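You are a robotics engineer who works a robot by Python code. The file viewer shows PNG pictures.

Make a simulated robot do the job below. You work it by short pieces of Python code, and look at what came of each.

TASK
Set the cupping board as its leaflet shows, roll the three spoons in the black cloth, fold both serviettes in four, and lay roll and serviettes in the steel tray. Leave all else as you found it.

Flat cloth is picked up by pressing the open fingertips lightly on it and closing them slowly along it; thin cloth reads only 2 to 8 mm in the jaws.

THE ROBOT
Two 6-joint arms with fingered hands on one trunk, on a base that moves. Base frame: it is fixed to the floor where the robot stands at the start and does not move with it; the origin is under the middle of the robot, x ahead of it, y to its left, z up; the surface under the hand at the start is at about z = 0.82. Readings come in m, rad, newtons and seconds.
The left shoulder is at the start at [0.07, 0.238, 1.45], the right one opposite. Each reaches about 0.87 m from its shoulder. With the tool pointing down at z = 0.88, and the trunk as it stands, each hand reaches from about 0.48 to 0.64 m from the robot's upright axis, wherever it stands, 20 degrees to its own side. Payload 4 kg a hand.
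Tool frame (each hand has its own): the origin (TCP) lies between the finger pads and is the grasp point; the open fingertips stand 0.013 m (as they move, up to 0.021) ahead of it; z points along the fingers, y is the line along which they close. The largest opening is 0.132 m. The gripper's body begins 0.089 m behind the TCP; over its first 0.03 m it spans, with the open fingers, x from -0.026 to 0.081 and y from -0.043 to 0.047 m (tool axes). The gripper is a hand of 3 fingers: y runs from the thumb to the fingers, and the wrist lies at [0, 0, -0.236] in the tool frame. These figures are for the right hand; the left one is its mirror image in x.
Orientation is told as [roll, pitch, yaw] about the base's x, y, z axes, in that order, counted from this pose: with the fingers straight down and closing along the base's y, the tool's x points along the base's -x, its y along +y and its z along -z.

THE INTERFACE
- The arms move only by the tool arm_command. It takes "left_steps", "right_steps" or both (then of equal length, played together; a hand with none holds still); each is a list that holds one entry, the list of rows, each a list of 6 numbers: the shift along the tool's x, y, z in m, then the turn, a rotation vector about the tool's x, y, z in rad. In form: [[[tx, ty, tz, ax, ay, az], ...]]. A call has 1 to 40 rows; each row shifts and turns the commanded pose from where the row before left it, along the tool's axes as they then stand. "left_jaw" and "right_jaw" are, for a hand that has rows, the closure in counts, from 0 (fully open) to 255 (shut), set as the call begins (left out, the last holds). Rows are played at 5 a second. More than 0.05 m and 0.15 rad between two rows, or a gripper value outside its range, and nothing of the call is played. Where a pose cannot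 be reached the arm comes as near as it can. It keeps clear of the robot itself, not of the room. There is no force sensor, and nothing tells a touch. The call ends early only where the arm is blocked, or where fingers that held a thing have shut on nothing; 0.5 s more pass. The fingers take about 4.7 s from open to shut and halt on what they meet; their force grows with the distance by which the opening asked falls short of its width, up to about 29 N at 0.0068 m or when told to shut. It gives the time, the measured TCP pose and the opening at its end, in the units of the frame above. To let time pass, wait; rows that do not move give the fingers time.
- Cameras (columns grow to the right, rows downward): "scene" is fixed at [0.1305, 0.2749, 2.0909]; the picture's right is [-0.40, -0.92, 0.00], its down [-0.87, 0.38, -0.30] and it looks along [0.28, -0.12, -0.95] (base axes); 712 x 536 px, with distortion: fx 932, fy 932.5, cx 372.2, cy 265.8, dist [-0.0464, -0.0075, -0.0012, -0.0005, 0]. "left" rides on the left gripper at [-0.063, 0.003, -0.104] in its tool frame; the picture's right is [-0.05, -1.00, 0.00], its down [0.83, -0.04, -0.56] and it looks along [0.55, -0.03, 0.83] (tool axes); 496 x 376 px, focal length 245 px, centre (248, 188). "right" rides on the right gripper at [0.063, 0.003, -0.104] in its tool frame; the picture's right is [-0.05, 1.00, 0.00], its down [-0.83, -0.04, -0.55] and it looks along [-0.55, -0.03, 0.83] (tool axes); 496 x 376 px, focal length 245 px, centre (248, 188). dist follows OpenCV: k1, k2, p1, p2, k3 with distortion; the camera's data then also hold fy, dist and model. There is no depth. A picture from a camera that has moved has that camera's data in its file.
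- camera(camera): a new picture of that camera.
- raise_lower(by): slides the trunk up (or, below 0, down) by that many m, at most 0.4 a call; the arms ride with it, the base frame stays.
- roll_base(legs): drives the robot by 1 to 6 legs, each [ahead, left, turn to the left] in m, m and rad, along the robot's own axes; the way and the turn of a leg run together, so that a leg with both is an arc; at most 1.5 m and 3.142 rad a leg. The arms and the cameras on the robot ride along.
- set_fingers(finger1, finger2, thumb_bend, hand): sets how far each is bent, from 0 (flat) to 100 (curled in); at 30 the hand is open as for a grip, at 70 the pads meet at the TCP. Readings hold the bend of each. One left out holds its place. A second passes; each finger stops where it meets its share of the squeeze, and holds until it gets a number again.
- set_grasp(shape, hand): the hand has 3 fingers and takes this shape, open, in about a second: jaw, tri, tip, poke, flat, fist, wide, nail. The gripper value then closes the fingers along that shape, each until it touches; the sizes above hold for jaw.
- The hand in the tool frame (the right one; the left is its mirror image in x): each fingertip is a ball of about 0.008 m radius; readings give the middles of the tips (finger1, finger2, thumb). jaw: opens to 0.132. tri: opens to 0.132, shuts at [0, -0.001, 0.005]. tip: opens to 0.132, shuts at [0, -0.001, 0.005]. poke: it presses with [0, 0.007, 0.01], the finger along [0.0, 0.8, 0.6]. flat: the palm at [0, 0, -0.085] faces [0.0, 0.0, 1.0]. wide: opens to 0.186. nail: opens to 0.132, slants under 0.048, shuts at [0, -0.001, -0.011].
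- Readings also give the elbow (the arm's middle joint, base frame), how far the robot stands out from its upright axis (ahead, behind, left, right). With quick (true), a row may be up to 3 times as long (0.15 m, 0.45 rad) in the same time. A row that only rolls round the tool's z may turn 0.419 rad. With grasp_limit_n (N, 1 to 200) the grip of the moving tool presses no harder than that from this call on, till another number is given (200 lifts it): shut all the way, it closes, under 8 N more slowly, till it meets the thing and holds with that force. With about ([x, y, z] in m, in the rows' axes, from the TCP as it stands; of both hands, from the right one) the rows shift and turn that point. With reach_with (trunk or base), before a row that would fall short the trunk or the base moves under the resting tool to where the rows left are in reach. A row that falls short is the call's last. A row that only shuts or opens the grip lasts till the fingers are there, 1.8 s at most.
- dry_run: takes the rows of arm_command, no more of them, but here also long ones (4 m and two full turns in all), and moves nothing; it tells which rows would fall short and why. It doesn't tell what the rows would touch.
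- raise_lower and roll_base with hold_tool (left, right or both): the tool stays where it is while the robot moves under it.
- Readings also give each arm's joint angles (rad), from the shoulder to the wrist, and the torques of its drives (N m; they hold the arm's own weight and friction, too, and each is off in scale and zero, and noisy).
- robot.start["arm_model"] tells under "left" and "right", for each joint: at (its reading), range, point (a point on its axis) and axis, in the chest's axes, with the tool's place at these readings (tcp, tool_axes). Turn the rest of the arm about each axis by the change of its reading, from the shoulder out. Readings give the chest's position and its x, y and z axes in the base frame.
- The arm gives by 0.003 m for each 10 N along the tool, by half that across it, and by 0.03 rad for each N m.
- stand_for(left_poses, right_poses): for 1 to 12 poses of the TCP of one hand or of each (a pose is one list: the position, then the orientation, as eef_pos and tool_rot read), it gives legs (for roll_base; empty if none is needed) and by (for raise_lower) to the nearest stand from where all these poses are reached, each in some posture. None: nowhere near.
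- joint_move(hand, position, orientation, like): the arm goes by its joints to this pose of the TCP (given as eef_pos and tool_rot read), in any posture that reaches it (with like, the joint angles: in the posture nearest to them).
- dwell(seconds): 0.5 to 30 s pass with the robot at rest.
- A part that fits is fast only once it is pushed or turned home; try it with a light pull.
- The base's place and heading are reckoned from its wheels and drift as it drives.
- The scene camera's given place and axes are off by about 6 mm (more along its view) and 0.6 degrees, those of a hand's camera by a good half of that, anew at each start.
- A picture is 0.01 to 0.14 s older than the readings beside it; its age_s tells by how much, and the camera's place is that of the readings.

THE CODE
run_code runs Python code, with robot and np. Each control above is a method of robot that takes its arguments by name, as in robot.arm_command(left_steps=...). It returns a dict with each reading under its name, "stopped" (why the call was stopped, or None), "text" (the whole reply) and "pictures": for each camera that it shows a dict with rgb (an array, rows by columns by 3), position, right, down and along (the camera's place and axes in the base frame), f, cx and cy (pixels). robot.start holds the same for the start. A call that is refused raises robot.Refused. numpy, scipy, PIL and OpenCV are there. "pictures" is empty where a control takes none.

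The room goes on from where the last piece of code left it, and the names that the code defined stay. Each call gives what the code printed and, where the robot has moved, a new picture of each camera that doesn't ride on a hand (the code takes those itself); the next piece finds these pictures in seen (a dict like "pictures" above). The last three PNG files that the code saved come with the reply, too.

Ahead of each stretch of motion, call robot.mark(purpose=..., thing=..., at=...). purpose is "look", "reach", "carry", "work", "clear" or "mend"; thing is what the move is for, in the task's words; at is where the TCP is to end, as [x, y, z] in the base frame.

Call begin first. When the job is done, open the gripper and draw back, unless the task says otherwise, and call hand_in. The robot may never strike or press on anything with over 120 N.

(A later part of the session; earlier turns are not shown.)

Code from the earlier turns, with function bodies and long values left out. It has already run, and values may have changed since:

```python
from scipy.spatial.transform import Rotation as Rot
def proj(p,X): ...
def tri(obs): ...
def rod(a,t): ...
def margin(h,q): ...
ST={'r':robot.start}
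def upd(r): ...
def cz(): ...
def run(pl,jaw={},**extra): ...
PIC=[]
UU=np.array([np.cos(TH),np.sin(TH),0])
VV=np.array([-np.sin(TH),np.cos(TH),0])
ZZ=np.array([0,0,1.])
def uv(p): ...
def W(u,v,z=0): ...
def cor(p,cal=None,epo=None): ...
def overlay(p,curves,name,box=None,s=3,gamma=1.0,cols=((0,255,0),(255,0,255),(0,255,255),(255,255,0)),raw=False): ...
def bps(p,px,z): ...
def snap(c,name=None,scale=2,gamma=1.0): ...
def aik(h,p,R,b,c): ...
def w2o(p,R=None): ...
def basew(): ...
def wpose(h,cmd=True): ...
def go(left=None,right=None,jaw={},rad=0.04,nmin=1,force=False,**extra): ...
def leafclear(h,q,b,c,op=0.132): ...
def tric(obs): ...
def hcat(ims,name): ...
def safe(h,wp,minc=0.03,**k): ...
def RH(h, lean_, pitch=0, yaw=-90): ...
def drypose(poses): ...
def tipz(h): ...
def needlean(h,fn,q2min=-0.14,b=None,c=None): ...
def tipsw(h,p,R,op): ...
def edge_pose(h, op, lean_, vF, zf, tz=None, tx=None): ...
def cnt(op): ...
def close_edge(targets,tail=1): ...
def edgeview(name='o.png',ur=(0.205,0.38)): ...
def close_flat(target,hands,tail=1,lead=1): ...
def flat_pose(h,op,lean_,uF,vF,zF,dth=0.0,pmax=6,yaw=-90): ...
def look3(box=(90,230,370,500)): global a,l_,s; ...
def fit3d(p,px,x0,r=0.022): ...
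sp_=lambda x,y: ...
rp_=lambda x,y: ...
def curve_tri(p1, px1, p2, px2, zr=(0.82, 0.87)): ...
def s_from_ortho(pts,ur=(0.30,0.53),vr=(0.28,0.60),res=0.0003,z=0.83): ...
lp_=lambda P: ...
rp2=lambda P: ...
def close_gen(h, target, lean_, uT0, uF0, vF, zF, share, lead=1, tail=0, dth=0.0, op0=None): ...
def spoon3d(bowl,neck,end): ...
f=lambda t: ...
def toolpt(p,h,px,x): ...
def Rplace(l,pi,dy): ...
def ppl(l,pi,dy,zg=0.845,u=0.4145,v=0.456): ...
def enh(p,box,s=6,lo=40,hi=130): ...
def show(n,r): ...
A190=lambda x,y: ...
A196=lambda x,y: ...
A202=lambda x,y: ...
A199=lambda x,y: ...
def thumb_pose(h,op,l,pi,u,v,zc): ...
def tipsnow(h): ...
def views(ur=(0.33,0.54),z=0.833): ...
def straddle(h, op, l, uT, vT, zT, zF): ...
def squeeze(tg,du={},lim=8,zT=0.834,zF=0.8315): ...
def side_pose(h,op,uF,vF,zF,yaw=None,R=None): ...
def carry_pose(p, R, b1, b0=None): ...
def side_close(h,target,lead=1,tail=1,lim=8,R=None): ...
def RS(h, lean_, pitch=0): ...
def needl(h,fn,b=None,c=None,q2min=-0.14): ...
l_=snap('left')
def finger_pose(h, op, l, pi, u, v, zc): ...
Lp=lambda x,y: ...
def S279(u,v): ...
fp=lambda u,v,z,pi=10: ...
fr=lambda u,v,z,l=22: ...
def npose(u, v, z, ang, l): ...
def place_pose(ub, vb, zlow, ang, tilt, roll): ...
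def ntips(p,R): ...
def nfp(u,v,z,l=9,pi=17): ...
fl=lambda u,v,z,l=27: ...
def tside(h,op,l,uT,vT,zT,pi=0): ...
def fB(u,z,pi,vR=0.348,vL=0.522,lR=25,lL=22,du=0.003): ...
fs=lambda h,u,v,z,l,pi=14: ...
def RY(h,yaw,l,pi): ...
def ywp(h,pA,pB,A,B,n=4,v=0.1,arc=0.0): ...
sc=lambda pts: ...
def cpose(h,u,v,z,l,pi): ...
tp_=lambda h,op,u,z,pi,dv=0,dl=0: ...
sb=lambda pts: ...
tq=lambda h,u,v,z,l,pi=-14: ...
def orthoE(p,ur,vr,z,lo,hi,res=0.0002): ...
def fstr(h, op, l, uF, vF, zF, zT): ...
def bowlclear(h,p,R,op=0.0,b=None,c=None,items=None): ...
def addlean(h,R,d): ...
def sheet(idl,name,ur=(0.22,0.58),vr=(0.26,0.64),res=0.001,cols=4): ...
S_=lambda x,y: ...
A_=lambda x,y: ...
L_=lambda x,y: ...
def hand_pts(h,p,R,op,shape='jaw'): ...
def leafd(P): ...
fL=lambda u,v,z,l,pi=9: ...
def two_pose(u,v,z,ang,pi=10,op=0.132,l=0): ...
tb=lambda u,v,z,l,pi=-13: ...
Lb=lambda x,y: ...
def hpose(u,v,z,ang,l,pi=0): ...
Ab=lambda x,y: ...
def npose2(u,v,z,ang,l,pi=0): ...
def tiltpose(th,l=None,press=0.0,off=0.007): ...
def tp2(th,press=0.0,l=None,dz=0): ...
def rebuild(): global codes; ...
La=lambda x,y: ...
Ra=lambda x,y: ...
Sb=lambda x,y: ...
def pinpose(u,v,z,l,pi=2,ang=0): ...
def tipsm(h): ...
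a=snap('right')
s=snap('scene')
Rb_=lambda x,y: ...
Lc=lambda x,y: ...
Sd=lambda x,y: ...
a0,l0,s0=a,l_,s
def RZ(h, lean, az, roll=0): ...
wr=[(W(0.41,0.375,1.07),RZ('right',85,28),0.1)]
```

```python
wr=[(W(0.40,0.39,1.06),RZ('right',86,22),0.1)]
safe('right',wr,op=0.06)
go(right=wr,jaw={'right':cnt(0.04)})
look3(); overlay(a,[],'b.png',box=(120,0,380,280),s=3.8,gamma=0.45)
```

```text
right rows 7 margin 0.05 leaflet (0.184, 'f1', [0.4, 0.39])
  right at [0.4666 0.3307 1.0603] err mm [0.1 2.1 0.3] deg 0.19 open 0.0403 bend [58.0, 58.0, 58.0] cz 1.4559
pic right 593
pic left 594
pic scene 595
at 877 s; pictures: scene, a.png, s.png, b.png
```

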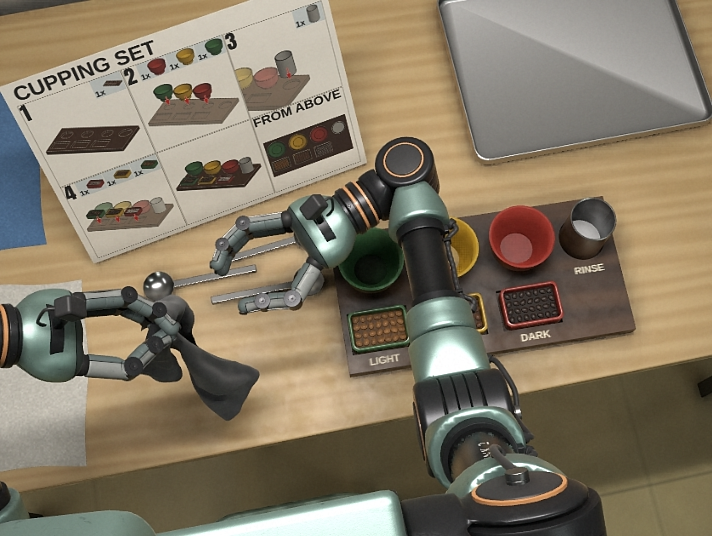

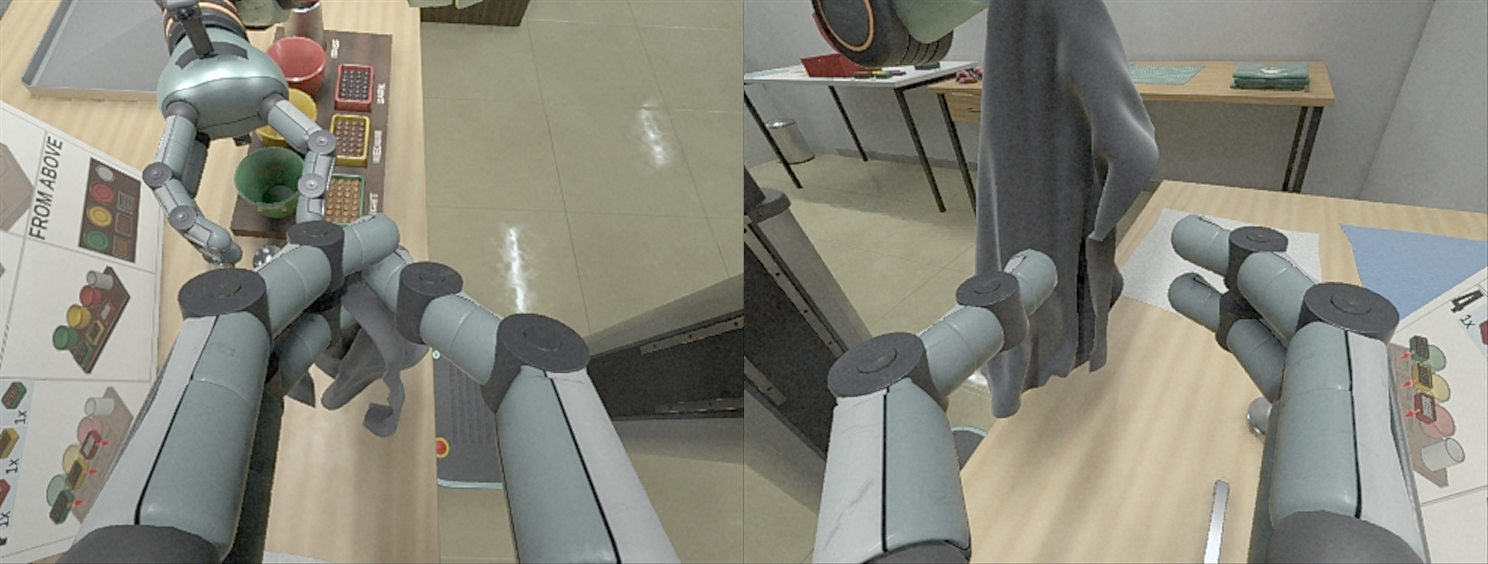

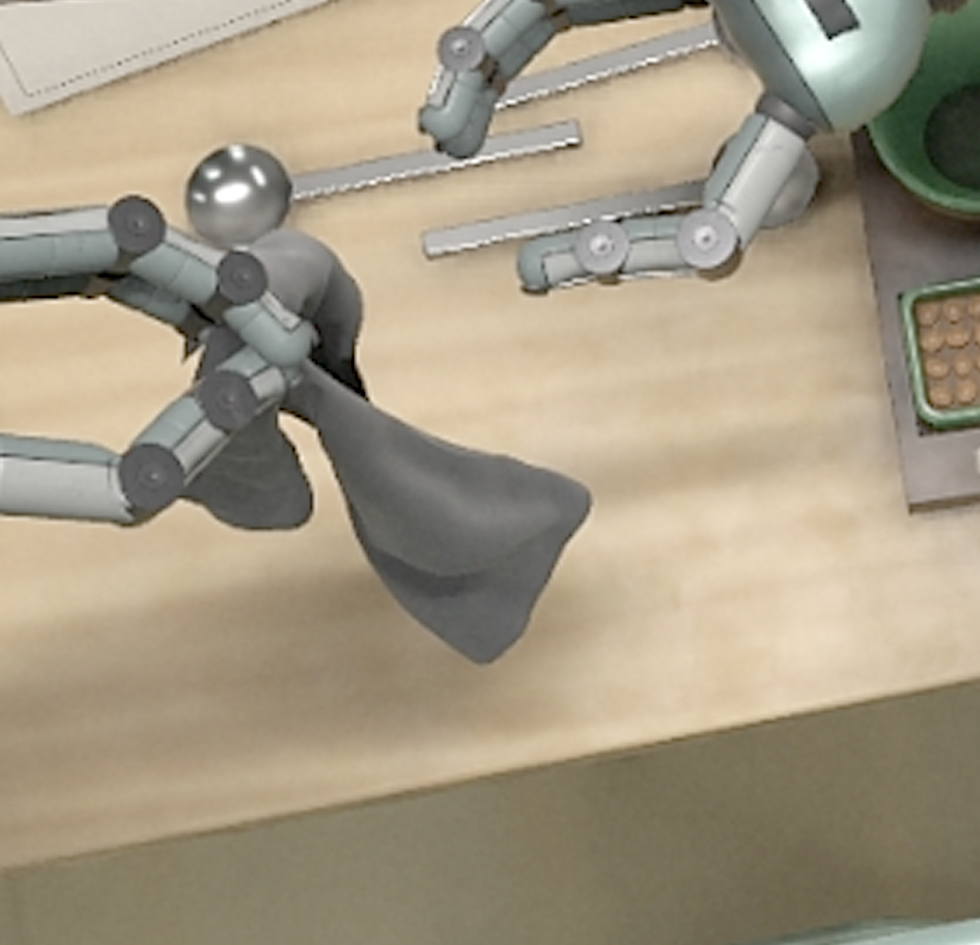

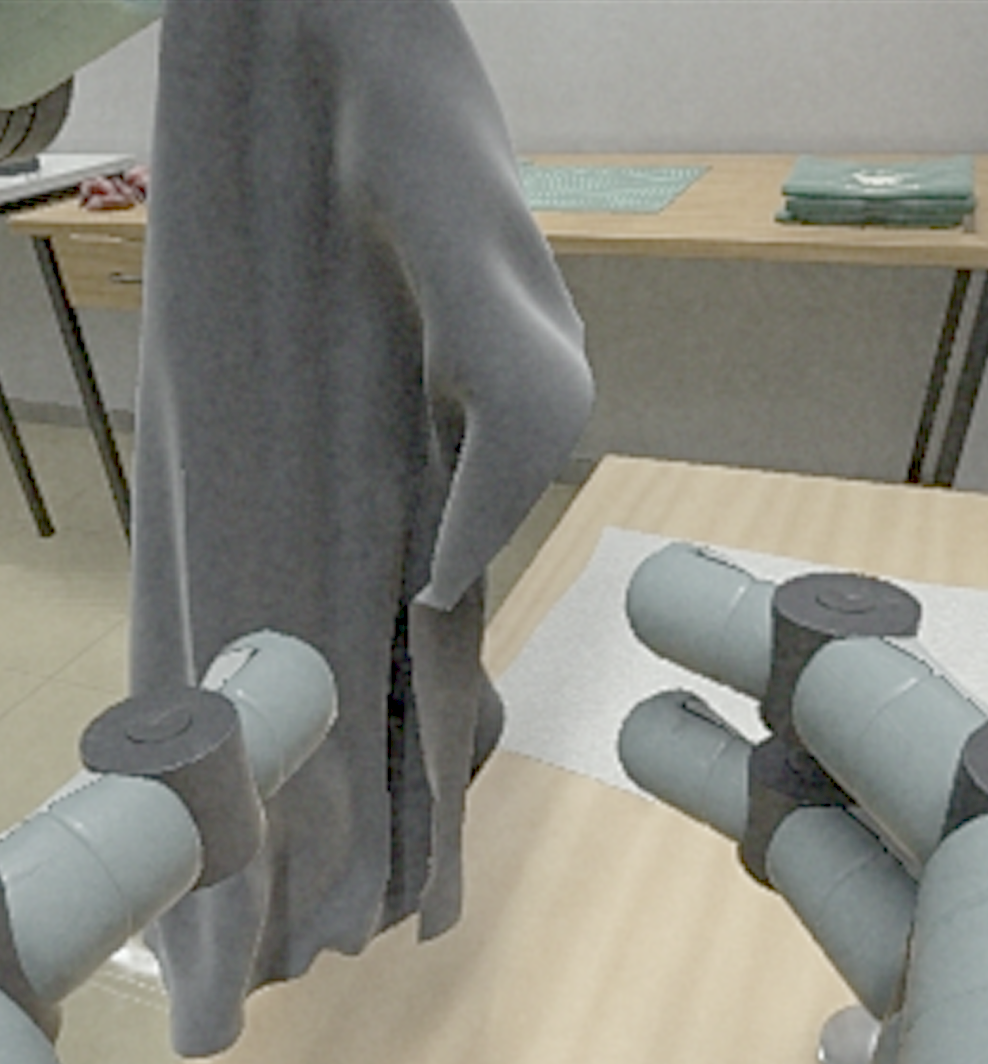

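```python
R1=lambda x,y:(a0,180+x/5,y/5); R2=lambda x,y:(a,120+x/3.8,y/3.8)
for nm,o in dict(kink=[R1(497,352),R2(415,601)],kink2=[R1(548,347),R2(450,610)],low=[R1(430,835),R2(420,940)],bulge=[R1(703,70),R2(592,390)],notch=[R1(590,90),R2(465,405)],flare=[R1(290,985),R2(205,1055)]).items(): show(nm,tric(o))
hcat([overlay(a,[],None,box=(200,60,290,260),s=5.2,gamma=0.4),overlay(l_,[],None,box=(170,170,290,300),s=8,gamma=0.45)],'b.png')
show('tipL',tric([(l_,314/1.5,407/1.5),(s,*sc([(184,357)])[0])]))
K=tric([R1(497,352),R2(415,601)])[0]; LO=tric([R1(430,835),R2(420,940)])[0]
print(proj(cor(l_),np.array([K,LO])),proj(cor(s),np.array([K,LO])))
```

```text
kink [0.3611 0.4488] 1.0373 [0.0002 0.0002]
kink2 [0.3699 0.447 ] 1.0382 [0.0005 0.0005]
low [0.3499 0.4498] 0.9193 [0.0009 0.0009]
bulge [0.3937 0.4654] 1.0759 [0.0021 0.0021]
notch [0.3736 0.4528] 1.0766 [0.0013 0.0013]
flare [0.3171 0.3935] 0.9292 [0.0006 0.0006]
tipL [0.36   0.5006] 1.0677 [0.0013 0.0013]
[[215.1762 216.4216]
 [230.2688 238.6972]] [[192.1861 330.1885]
 [209.2603 360.649 ]]
at 877 s; pictures: b.png
```

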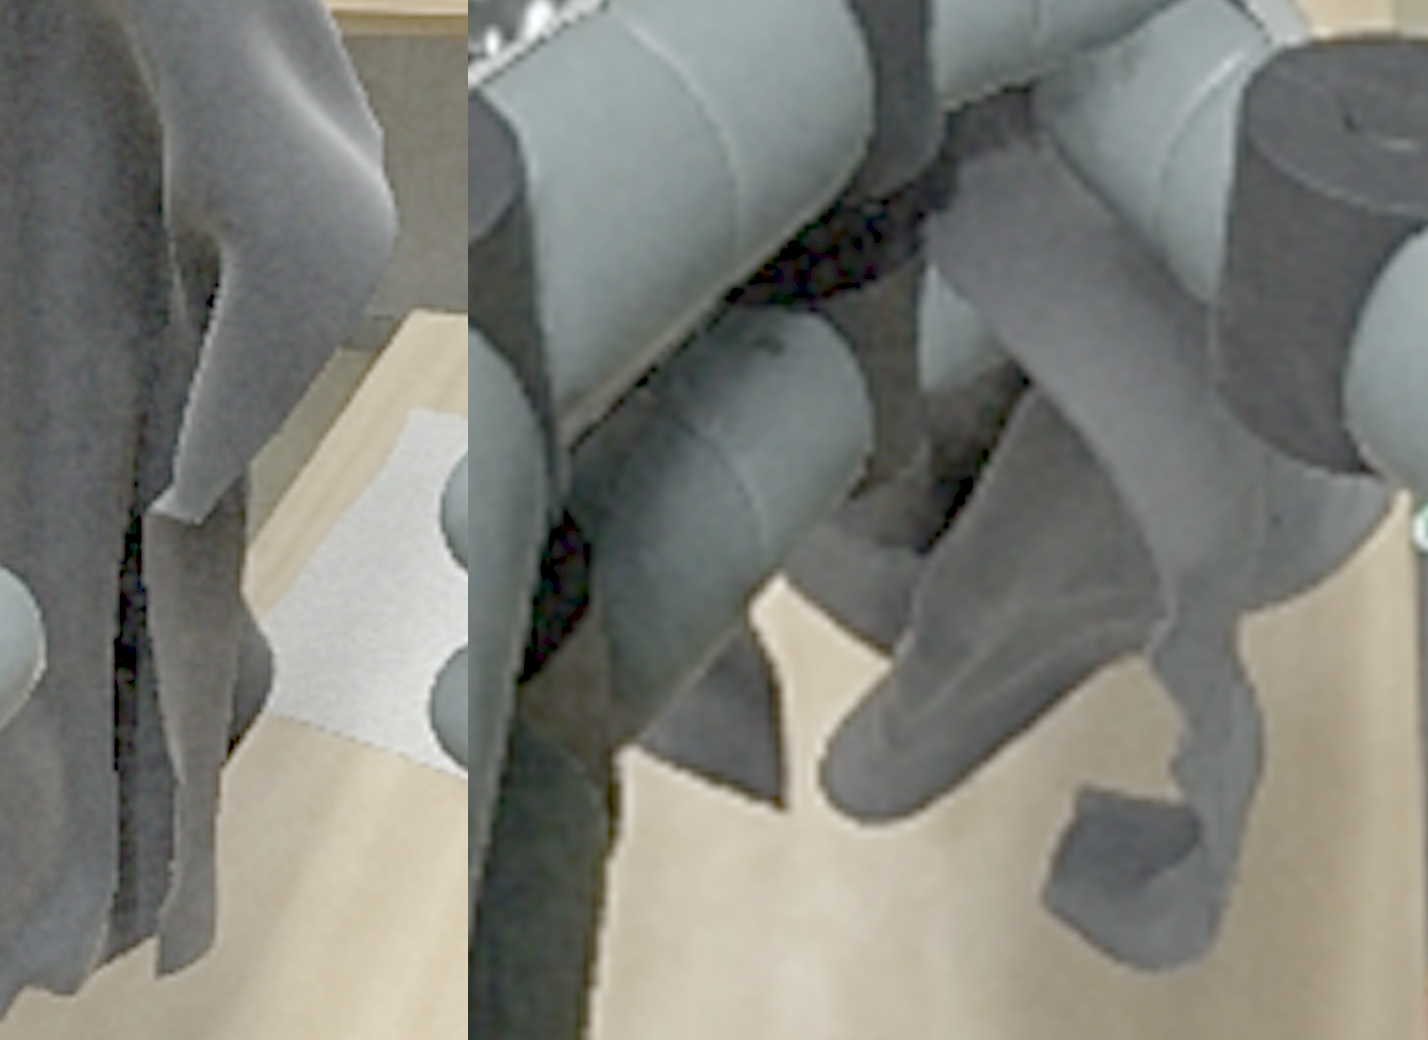

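```python
wl=[(W(0.33,0.46,1.205),RH('left',61,0),0.05)]
wr=[(W(0.366,0.412,0.982),RZ('right',78,24),0.08)]
safe('left',wl,op=0.0); safe('right',wr,op=0.03)
print(aik('right',W(0.35,0.455,0.975),RZ('right',78,24),basew(),cz()).round(2))
robot.mark(purpose='reach',thing='black cloth, a corner',at=[float(x) for x in w2o(W(0.35,0.455,0.975))])
go(left=wl,right=wr,jaw={'right':cnt(0.022)})
a1=snap('right'); r=upd(robot.dwell(seconds=1.0))
look3(); hcat([overlay(k,[],None,box=(170,60,330,260),s=4.5,gamma=0.42) for k in (a1,a)],'b.png')
```

```text
left rows 5 margin 0.05 leaflet (0.299, 'f1', [0.33, 0.46])
right rows 6 margin 0.06 leaflet (0.175, 'f1', [0.366, 0.412])
[ 0.27 -0.1   0.    0.96  1.14 -1.83 -0.42]
  left at [0.4087 0.4117 1.2044] err mm [-0.2  2.6 -0.6] deg 0.21 open 0.0 bend [72.0, 71.0, 70.0] cz 1.4559
  right at [0.4367 0.3577 0.9821] err mm [0.1 1.9 0.1] deg 0.12 open 0.0213 bend [63.0, 63.0, 64.0] cz 1.4559
pic right 596
pic right 597
pic left 598
pic scene 599
at 881 s; pictures: scene, a.png, s.png, b.png
```

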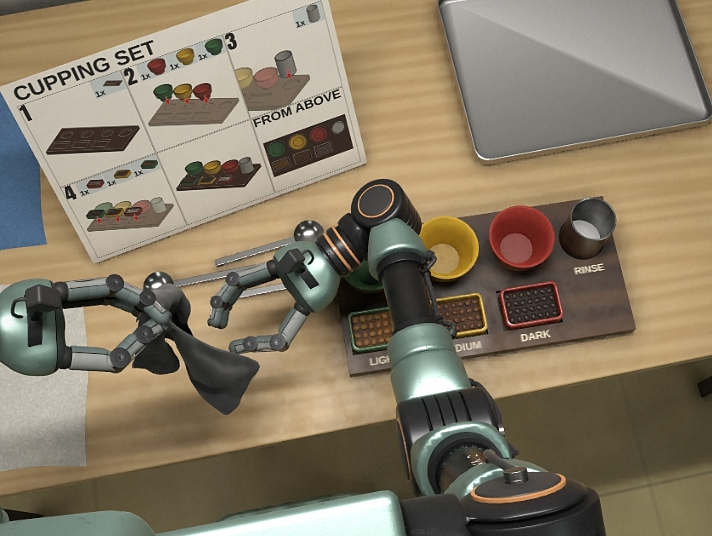

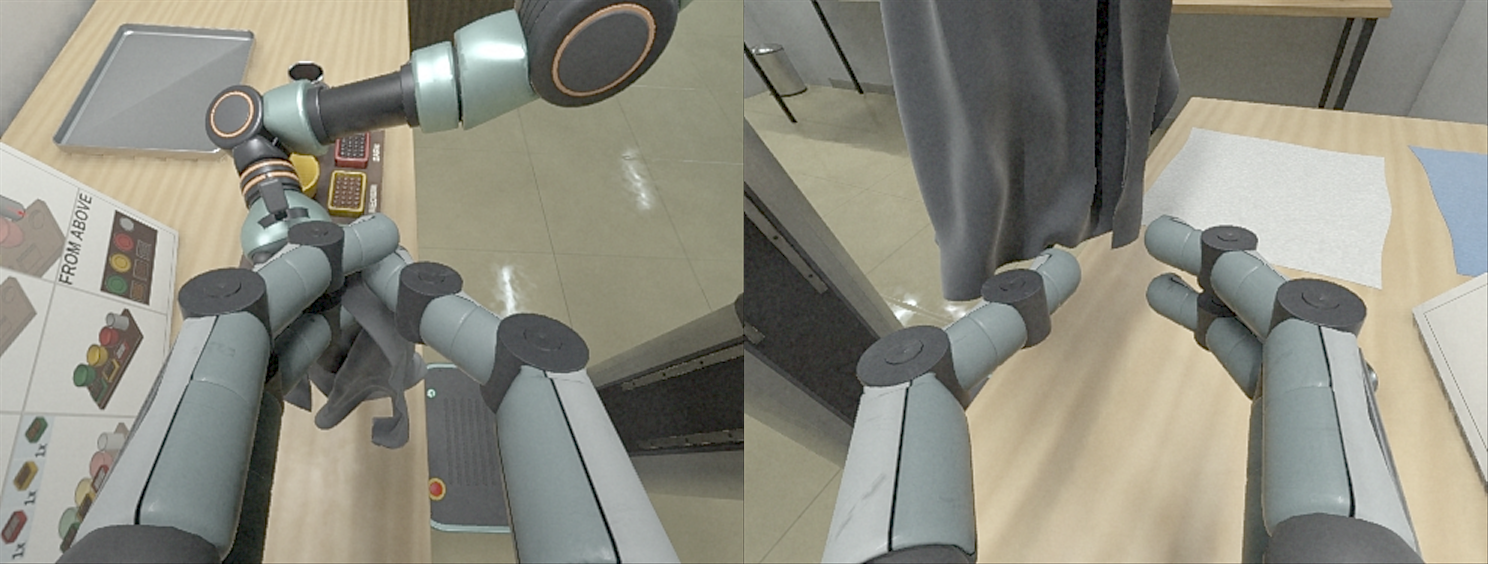

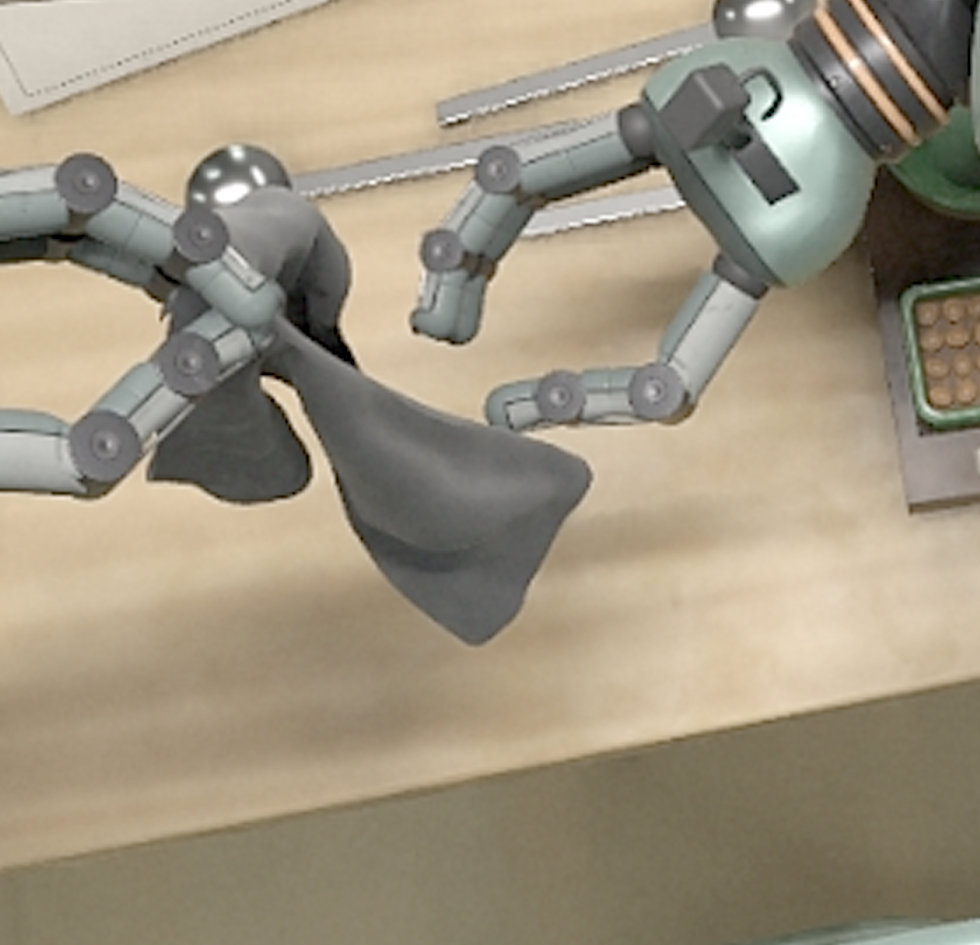

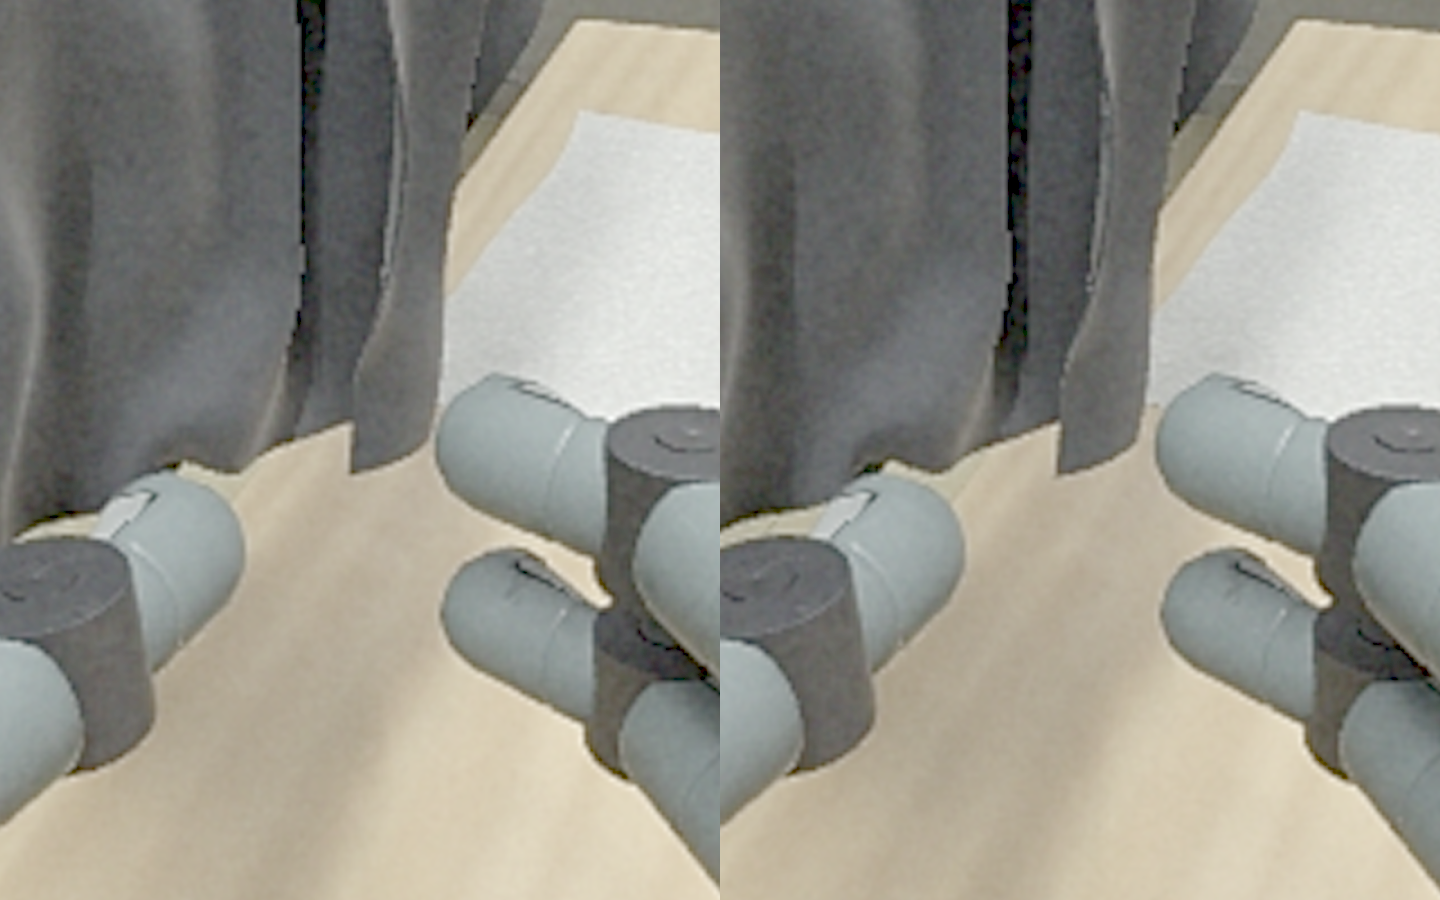

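```python
R3=lambda x,y:(a,170+(x-720)/4.5,60+y/4.5)
def shifted(p,d):
    q=dict(cor(p)); q['position']=np.array(q['position'])+d; return q
a2=PIC[593]; dz=0.045*ZZ
def tri3(o3,o2,o1=None):
    ob_=[(cor(a),)+o3[1:],(shifted(a2,dz),120+o2[0]/3.8,o2[1]/3.8)]
    if o1: ob_.append((shifted(a0,dz),180+o1[0]/5,o1[1]/5))
    return tri(ob_)
c0=tri3(R3(1057,476),(420,940),(430,835)); show('corner',c0)
show('curl',tri3(R3(1133,445),(460,925)))
show('fold',tri3(R3(955,472),(352,956),(390,855)))
pw,Rw=wpose('right',False)
for P_ in (c0[0],tri3(R3(1133,445),(460,925))[0],tri3(R3(955,472),(352,956),(390,855))[0]): print(Rw.T@(P_-pw))
```

```text
corner [0.3496 0.4496] 0.9636 [0.0013 0.0014 0.0007]
curl [0.356  0.4634] 0.9593 [0.0002 0.0002]
fold [0.3397 0.4331] 0.9736 [0.0016 0.0017 0.0002]
[-0.01   -0.0003  0.0422]
[-0.0121  0.0111  0.0529]
[-0.0025 -0.0161  0.0293]
at 881 s; pictures: none, as the robot has not moved
```

```python
pc,Rc=wpose('right')
T=lambda x,y,z:(pw+Rw@np.array([x,y,z]),Rc)
go(right=[(*T(0.005,0.014,0.022),0.05),(*T(0.006,0.0135,0.047),0.03)],rad=0.01)
i1=overlay(snap('right'),[],None,box=(170,60,330,260),s=4.5,gamma=0.42)
pl={'right':[w2o(*T(0.006,y,0.047)) for y in (0.010,0.007,0.005,0.005,0.005,0.005)]}
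run(pl,{'right':255},grasp_limit_n=8)
look3(); hcat([i1,overlay(a,[],None,box=(170,60,330,260),s=4.5,gamma=0.42)],'b.png'); print(ST['r']['right_fingertips'])
```

```text
right at [0.4381 0.408  0.9778] err mm [ 0.1  1.2 -0.5] deg 0.12 open 0.0213 bend [63.0, 63.0, 64.0] cz 1.4559
pic right 600
  right at [0.4302 0.4052 0.9782] err mm [ 0.5  0.5 -0.1] deg 0.12 open 0.0 bend [72.0, 72.0, 70.0] cz 1.4559
pic right 601
pic left 602
pic scene 603
[[0.0121, 0.0025, 0.0058], [-0.0122, 0.0023, 0.0061], [0.0003, -0.0054, 0.0043]]
at 886 s; pictures: scene, a.png, s.png, b.png
```

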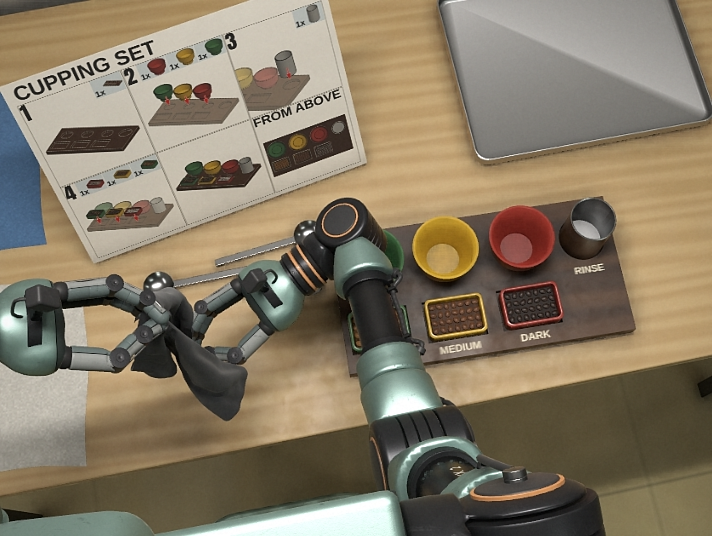

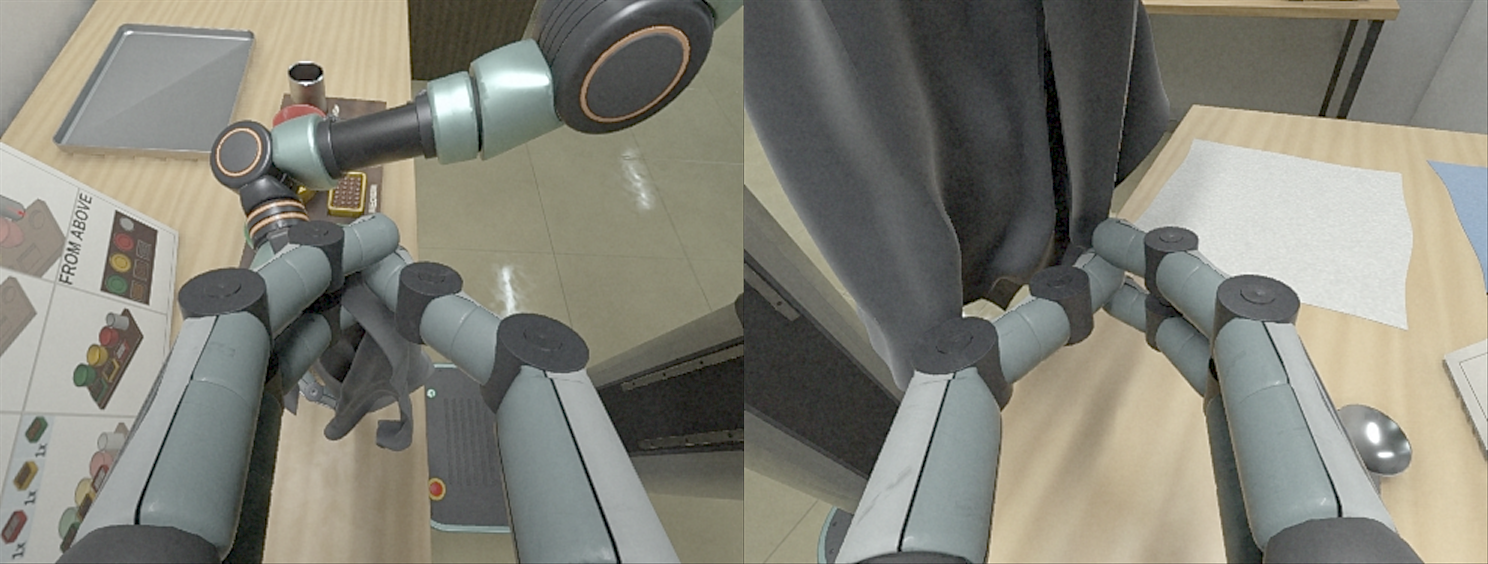

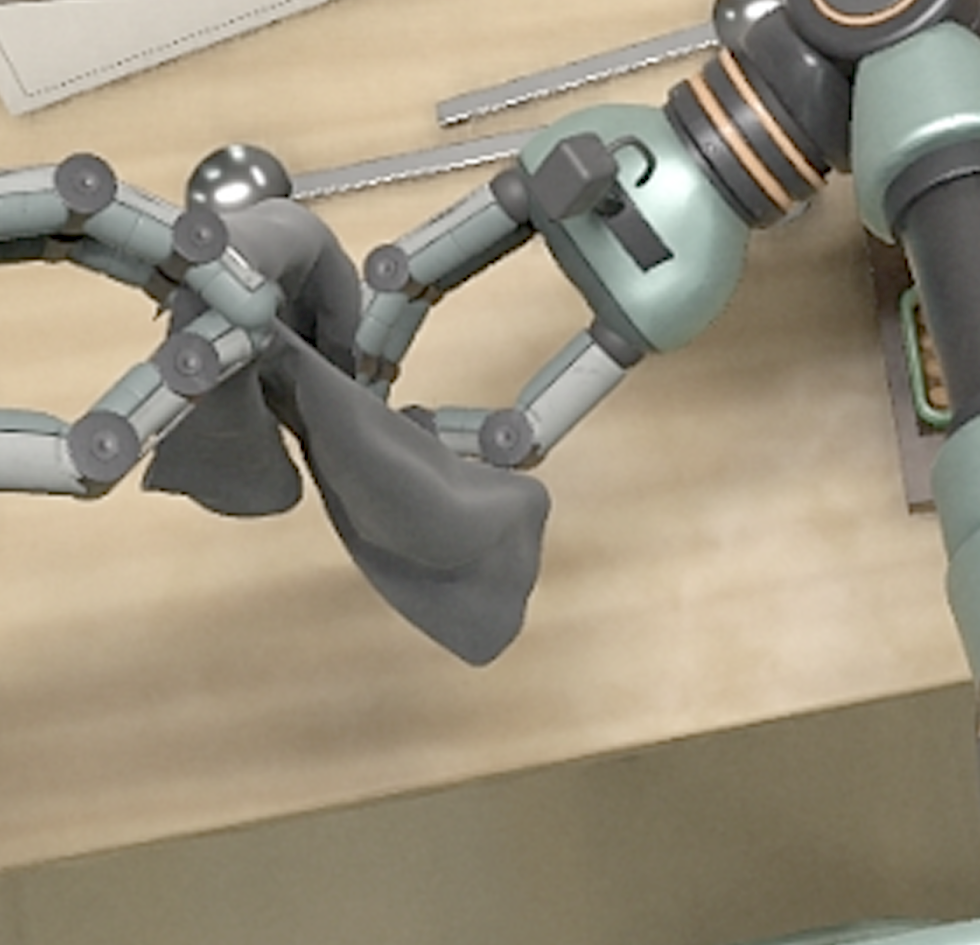

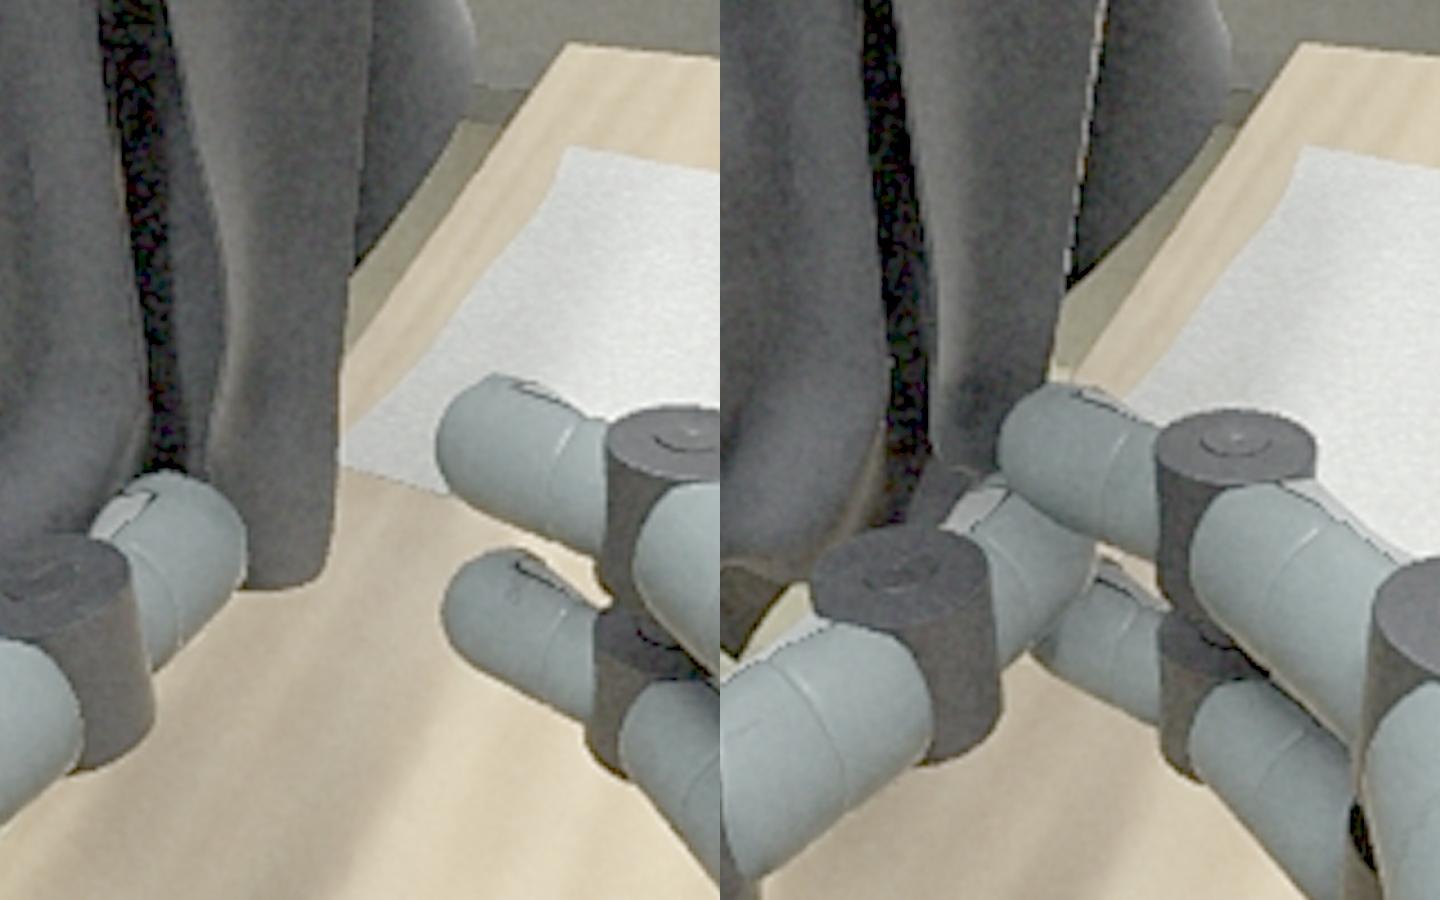

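```python
pT_=pw+Rw@np.array([0.006,-0.0065,0.052])   # where the thumb ball was, in the gap
Rn=RZ('right',80,36)
def thumb_at(P,R,op): return P-R@np.array([0,-op/2-0.009,0.004]),R
g1=thumb_at(pT_-0.006*Rn[:,2]-0.002*Rn[:,1],Rn,0.026); g2=thumb_at(pT_+0.013*Rn[:,2]-0.002*Rn[:,1],Rn,0.026)
for g in (g1,g2): q=aik('right',*g,basew(),cz()); print(q.round(2),margin('right',q).min().round(2))
robot.mark(purpose='mend',thing='black cloth, a corner',at=[float(x) for x in w2o(g2[0])])
go(right=[(*g1,0.03)],jaw={'right':cnt(0.026)},nmin=7)
i1=overlay(snap('right'),[],None,box=(170,60,330,260),s=4.5,gamma=0.42)
go(right=[(*g2,0.025)])
look3(); hcat([i1,overlay(a,[],None,box=(170,60,330,260),s=4.5,gamma=0.42)],'b.png')
```

```text
[ 0.61 -0.13  0.    0.4   1.02 -1.88 -0.67] 0.05
[ 0.55 -0.16  0.    0.48  1.01 -1.87 -0.64] 0.02
  right at [0.44   0.408  0.9784] err mm [ 0.3  1.3 -0.6] deg 0.26 open 0.0251 bend [62.0, 62.0, 63.0] cz 1.4559
pic right 604
  right at [0.4314 0.4248 0.9751] err mm [ 0.1  1.4 -0.6] deg 0.23 open 0.0251 bend [62.0, 62.0, 63.0] cz 1.4559
pic right 605
pic left 606
pic scene 607
at 890 s; pictures: scene, a.png, s.png, b.png
```

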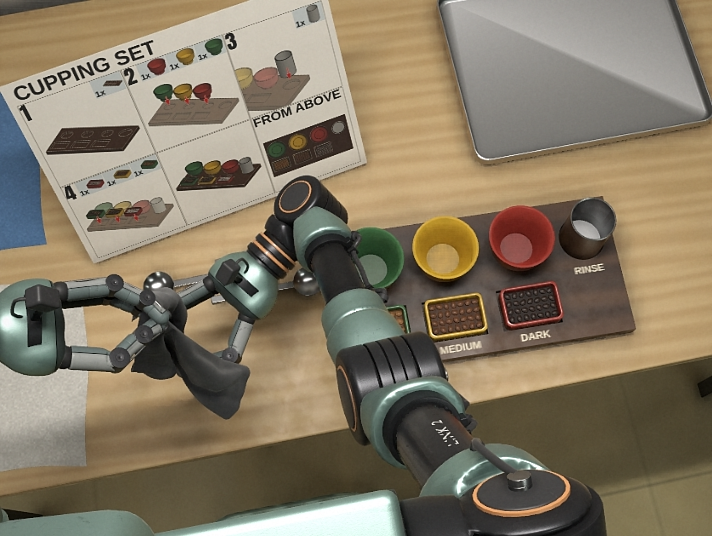

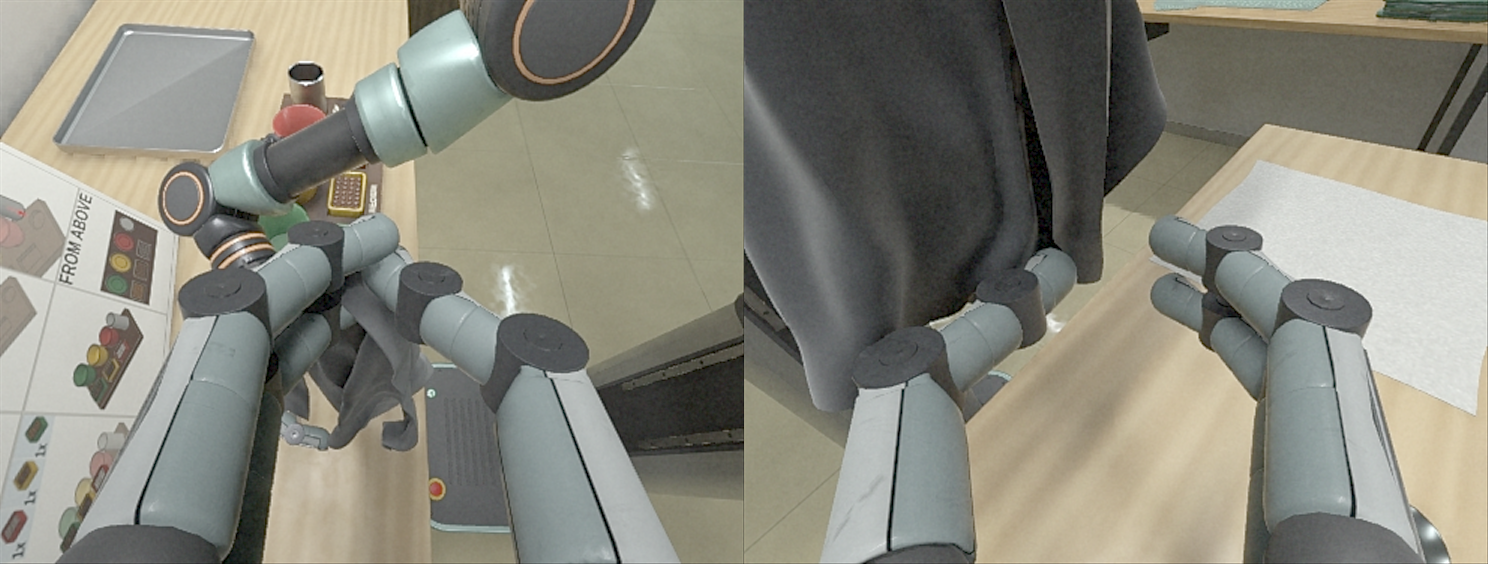

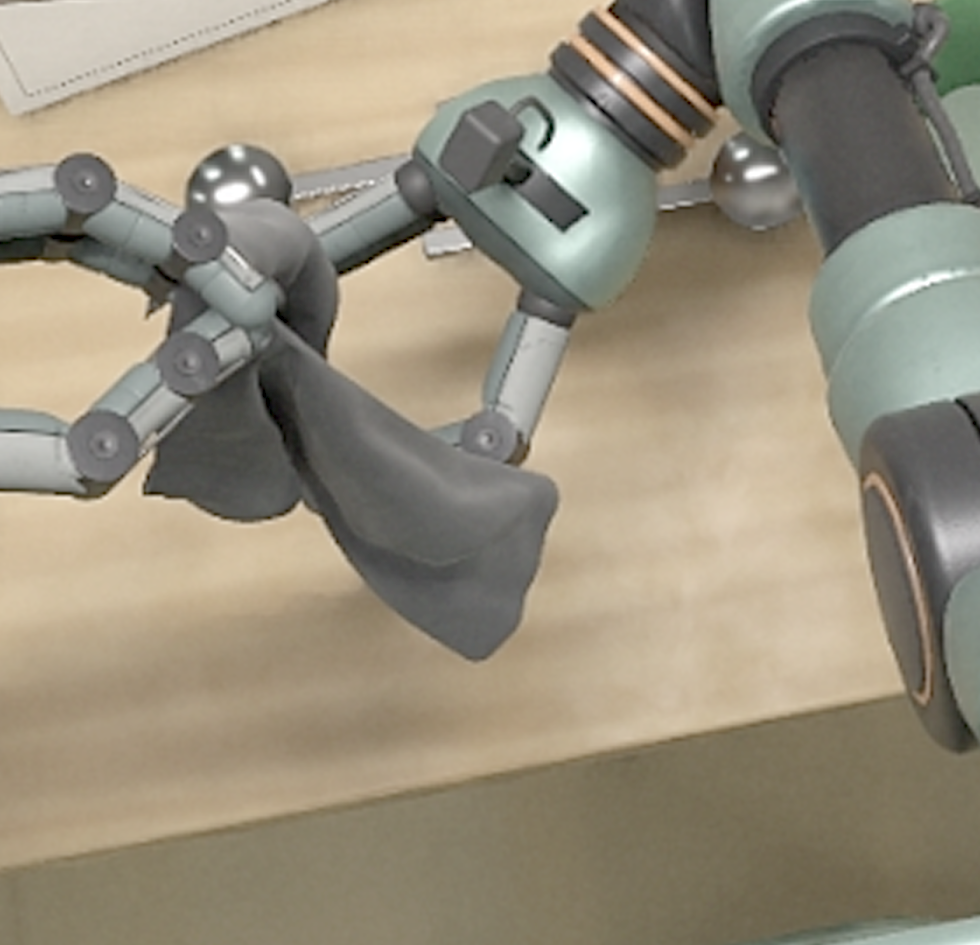

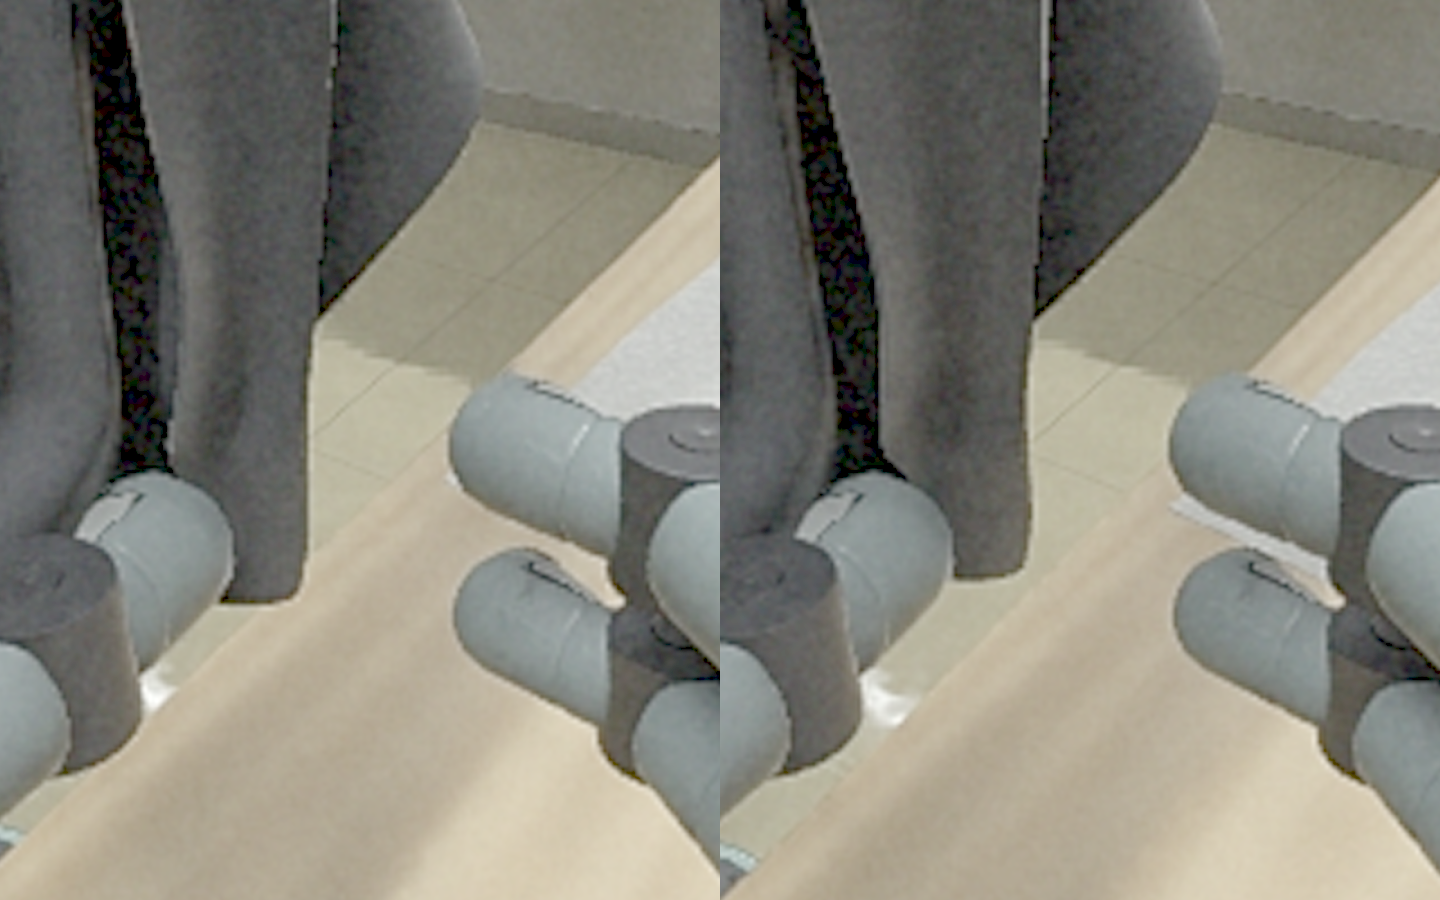

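```python
Rn=RZ('right',80,15,-35); print(Rn[:,1]@UU,Rn[:,1]@VV,Rn[:,1][2])
PC=W(0.355,0.462,0.970)
th0=W(0.338,0.459,0.945)
g3=thumb_at(th0,Rn,0.03); print([np.round([*uv(t),t[2]],3) for t in tipsw('right',*g3,0.03)])
p0,R0_=wpose('right')
wr=[(p0-0.022*ZZ-0.006*R0_[:,2],RZ('right',80,28,-15),0.04),(*g3,0.04)]
safe('right',wr,op=0.03,rad=0.008)
print(bowlclear('right',*g3,0.03))
go(right=wr,rad=0.008,jaw={'right':cnt(0.03)})
r=upd(robot.dwell(seconds=0.8))
look3(); overlay(a,[],'b.png',box=(150,60,350,260),s=4.5,gamma=0.42)
```

```text
0.7654616081774314 0.3082188479833416 0.5648625214636235
[array([0.367, 0.474, 0.981]), array([0.381, 0.475, 0.962]), array([0.338, 0.459, 0.945])]
right rows 8 margin 0.02 leaflet (0.144, 'wrist', [0.35, 0.477])
(0.056, 'wrist')
  right at [0.4359 0.4078 0.9589] err mm [-0.4  0.7 -0.4] deg 0.29 open 0.0286 bend [61.0, 61.0, 61.0] cz 1.4559
pic right 608
pic left 609
pic scene 610
at 894 s; pictures: scene, a.png, s.png, b.png
```

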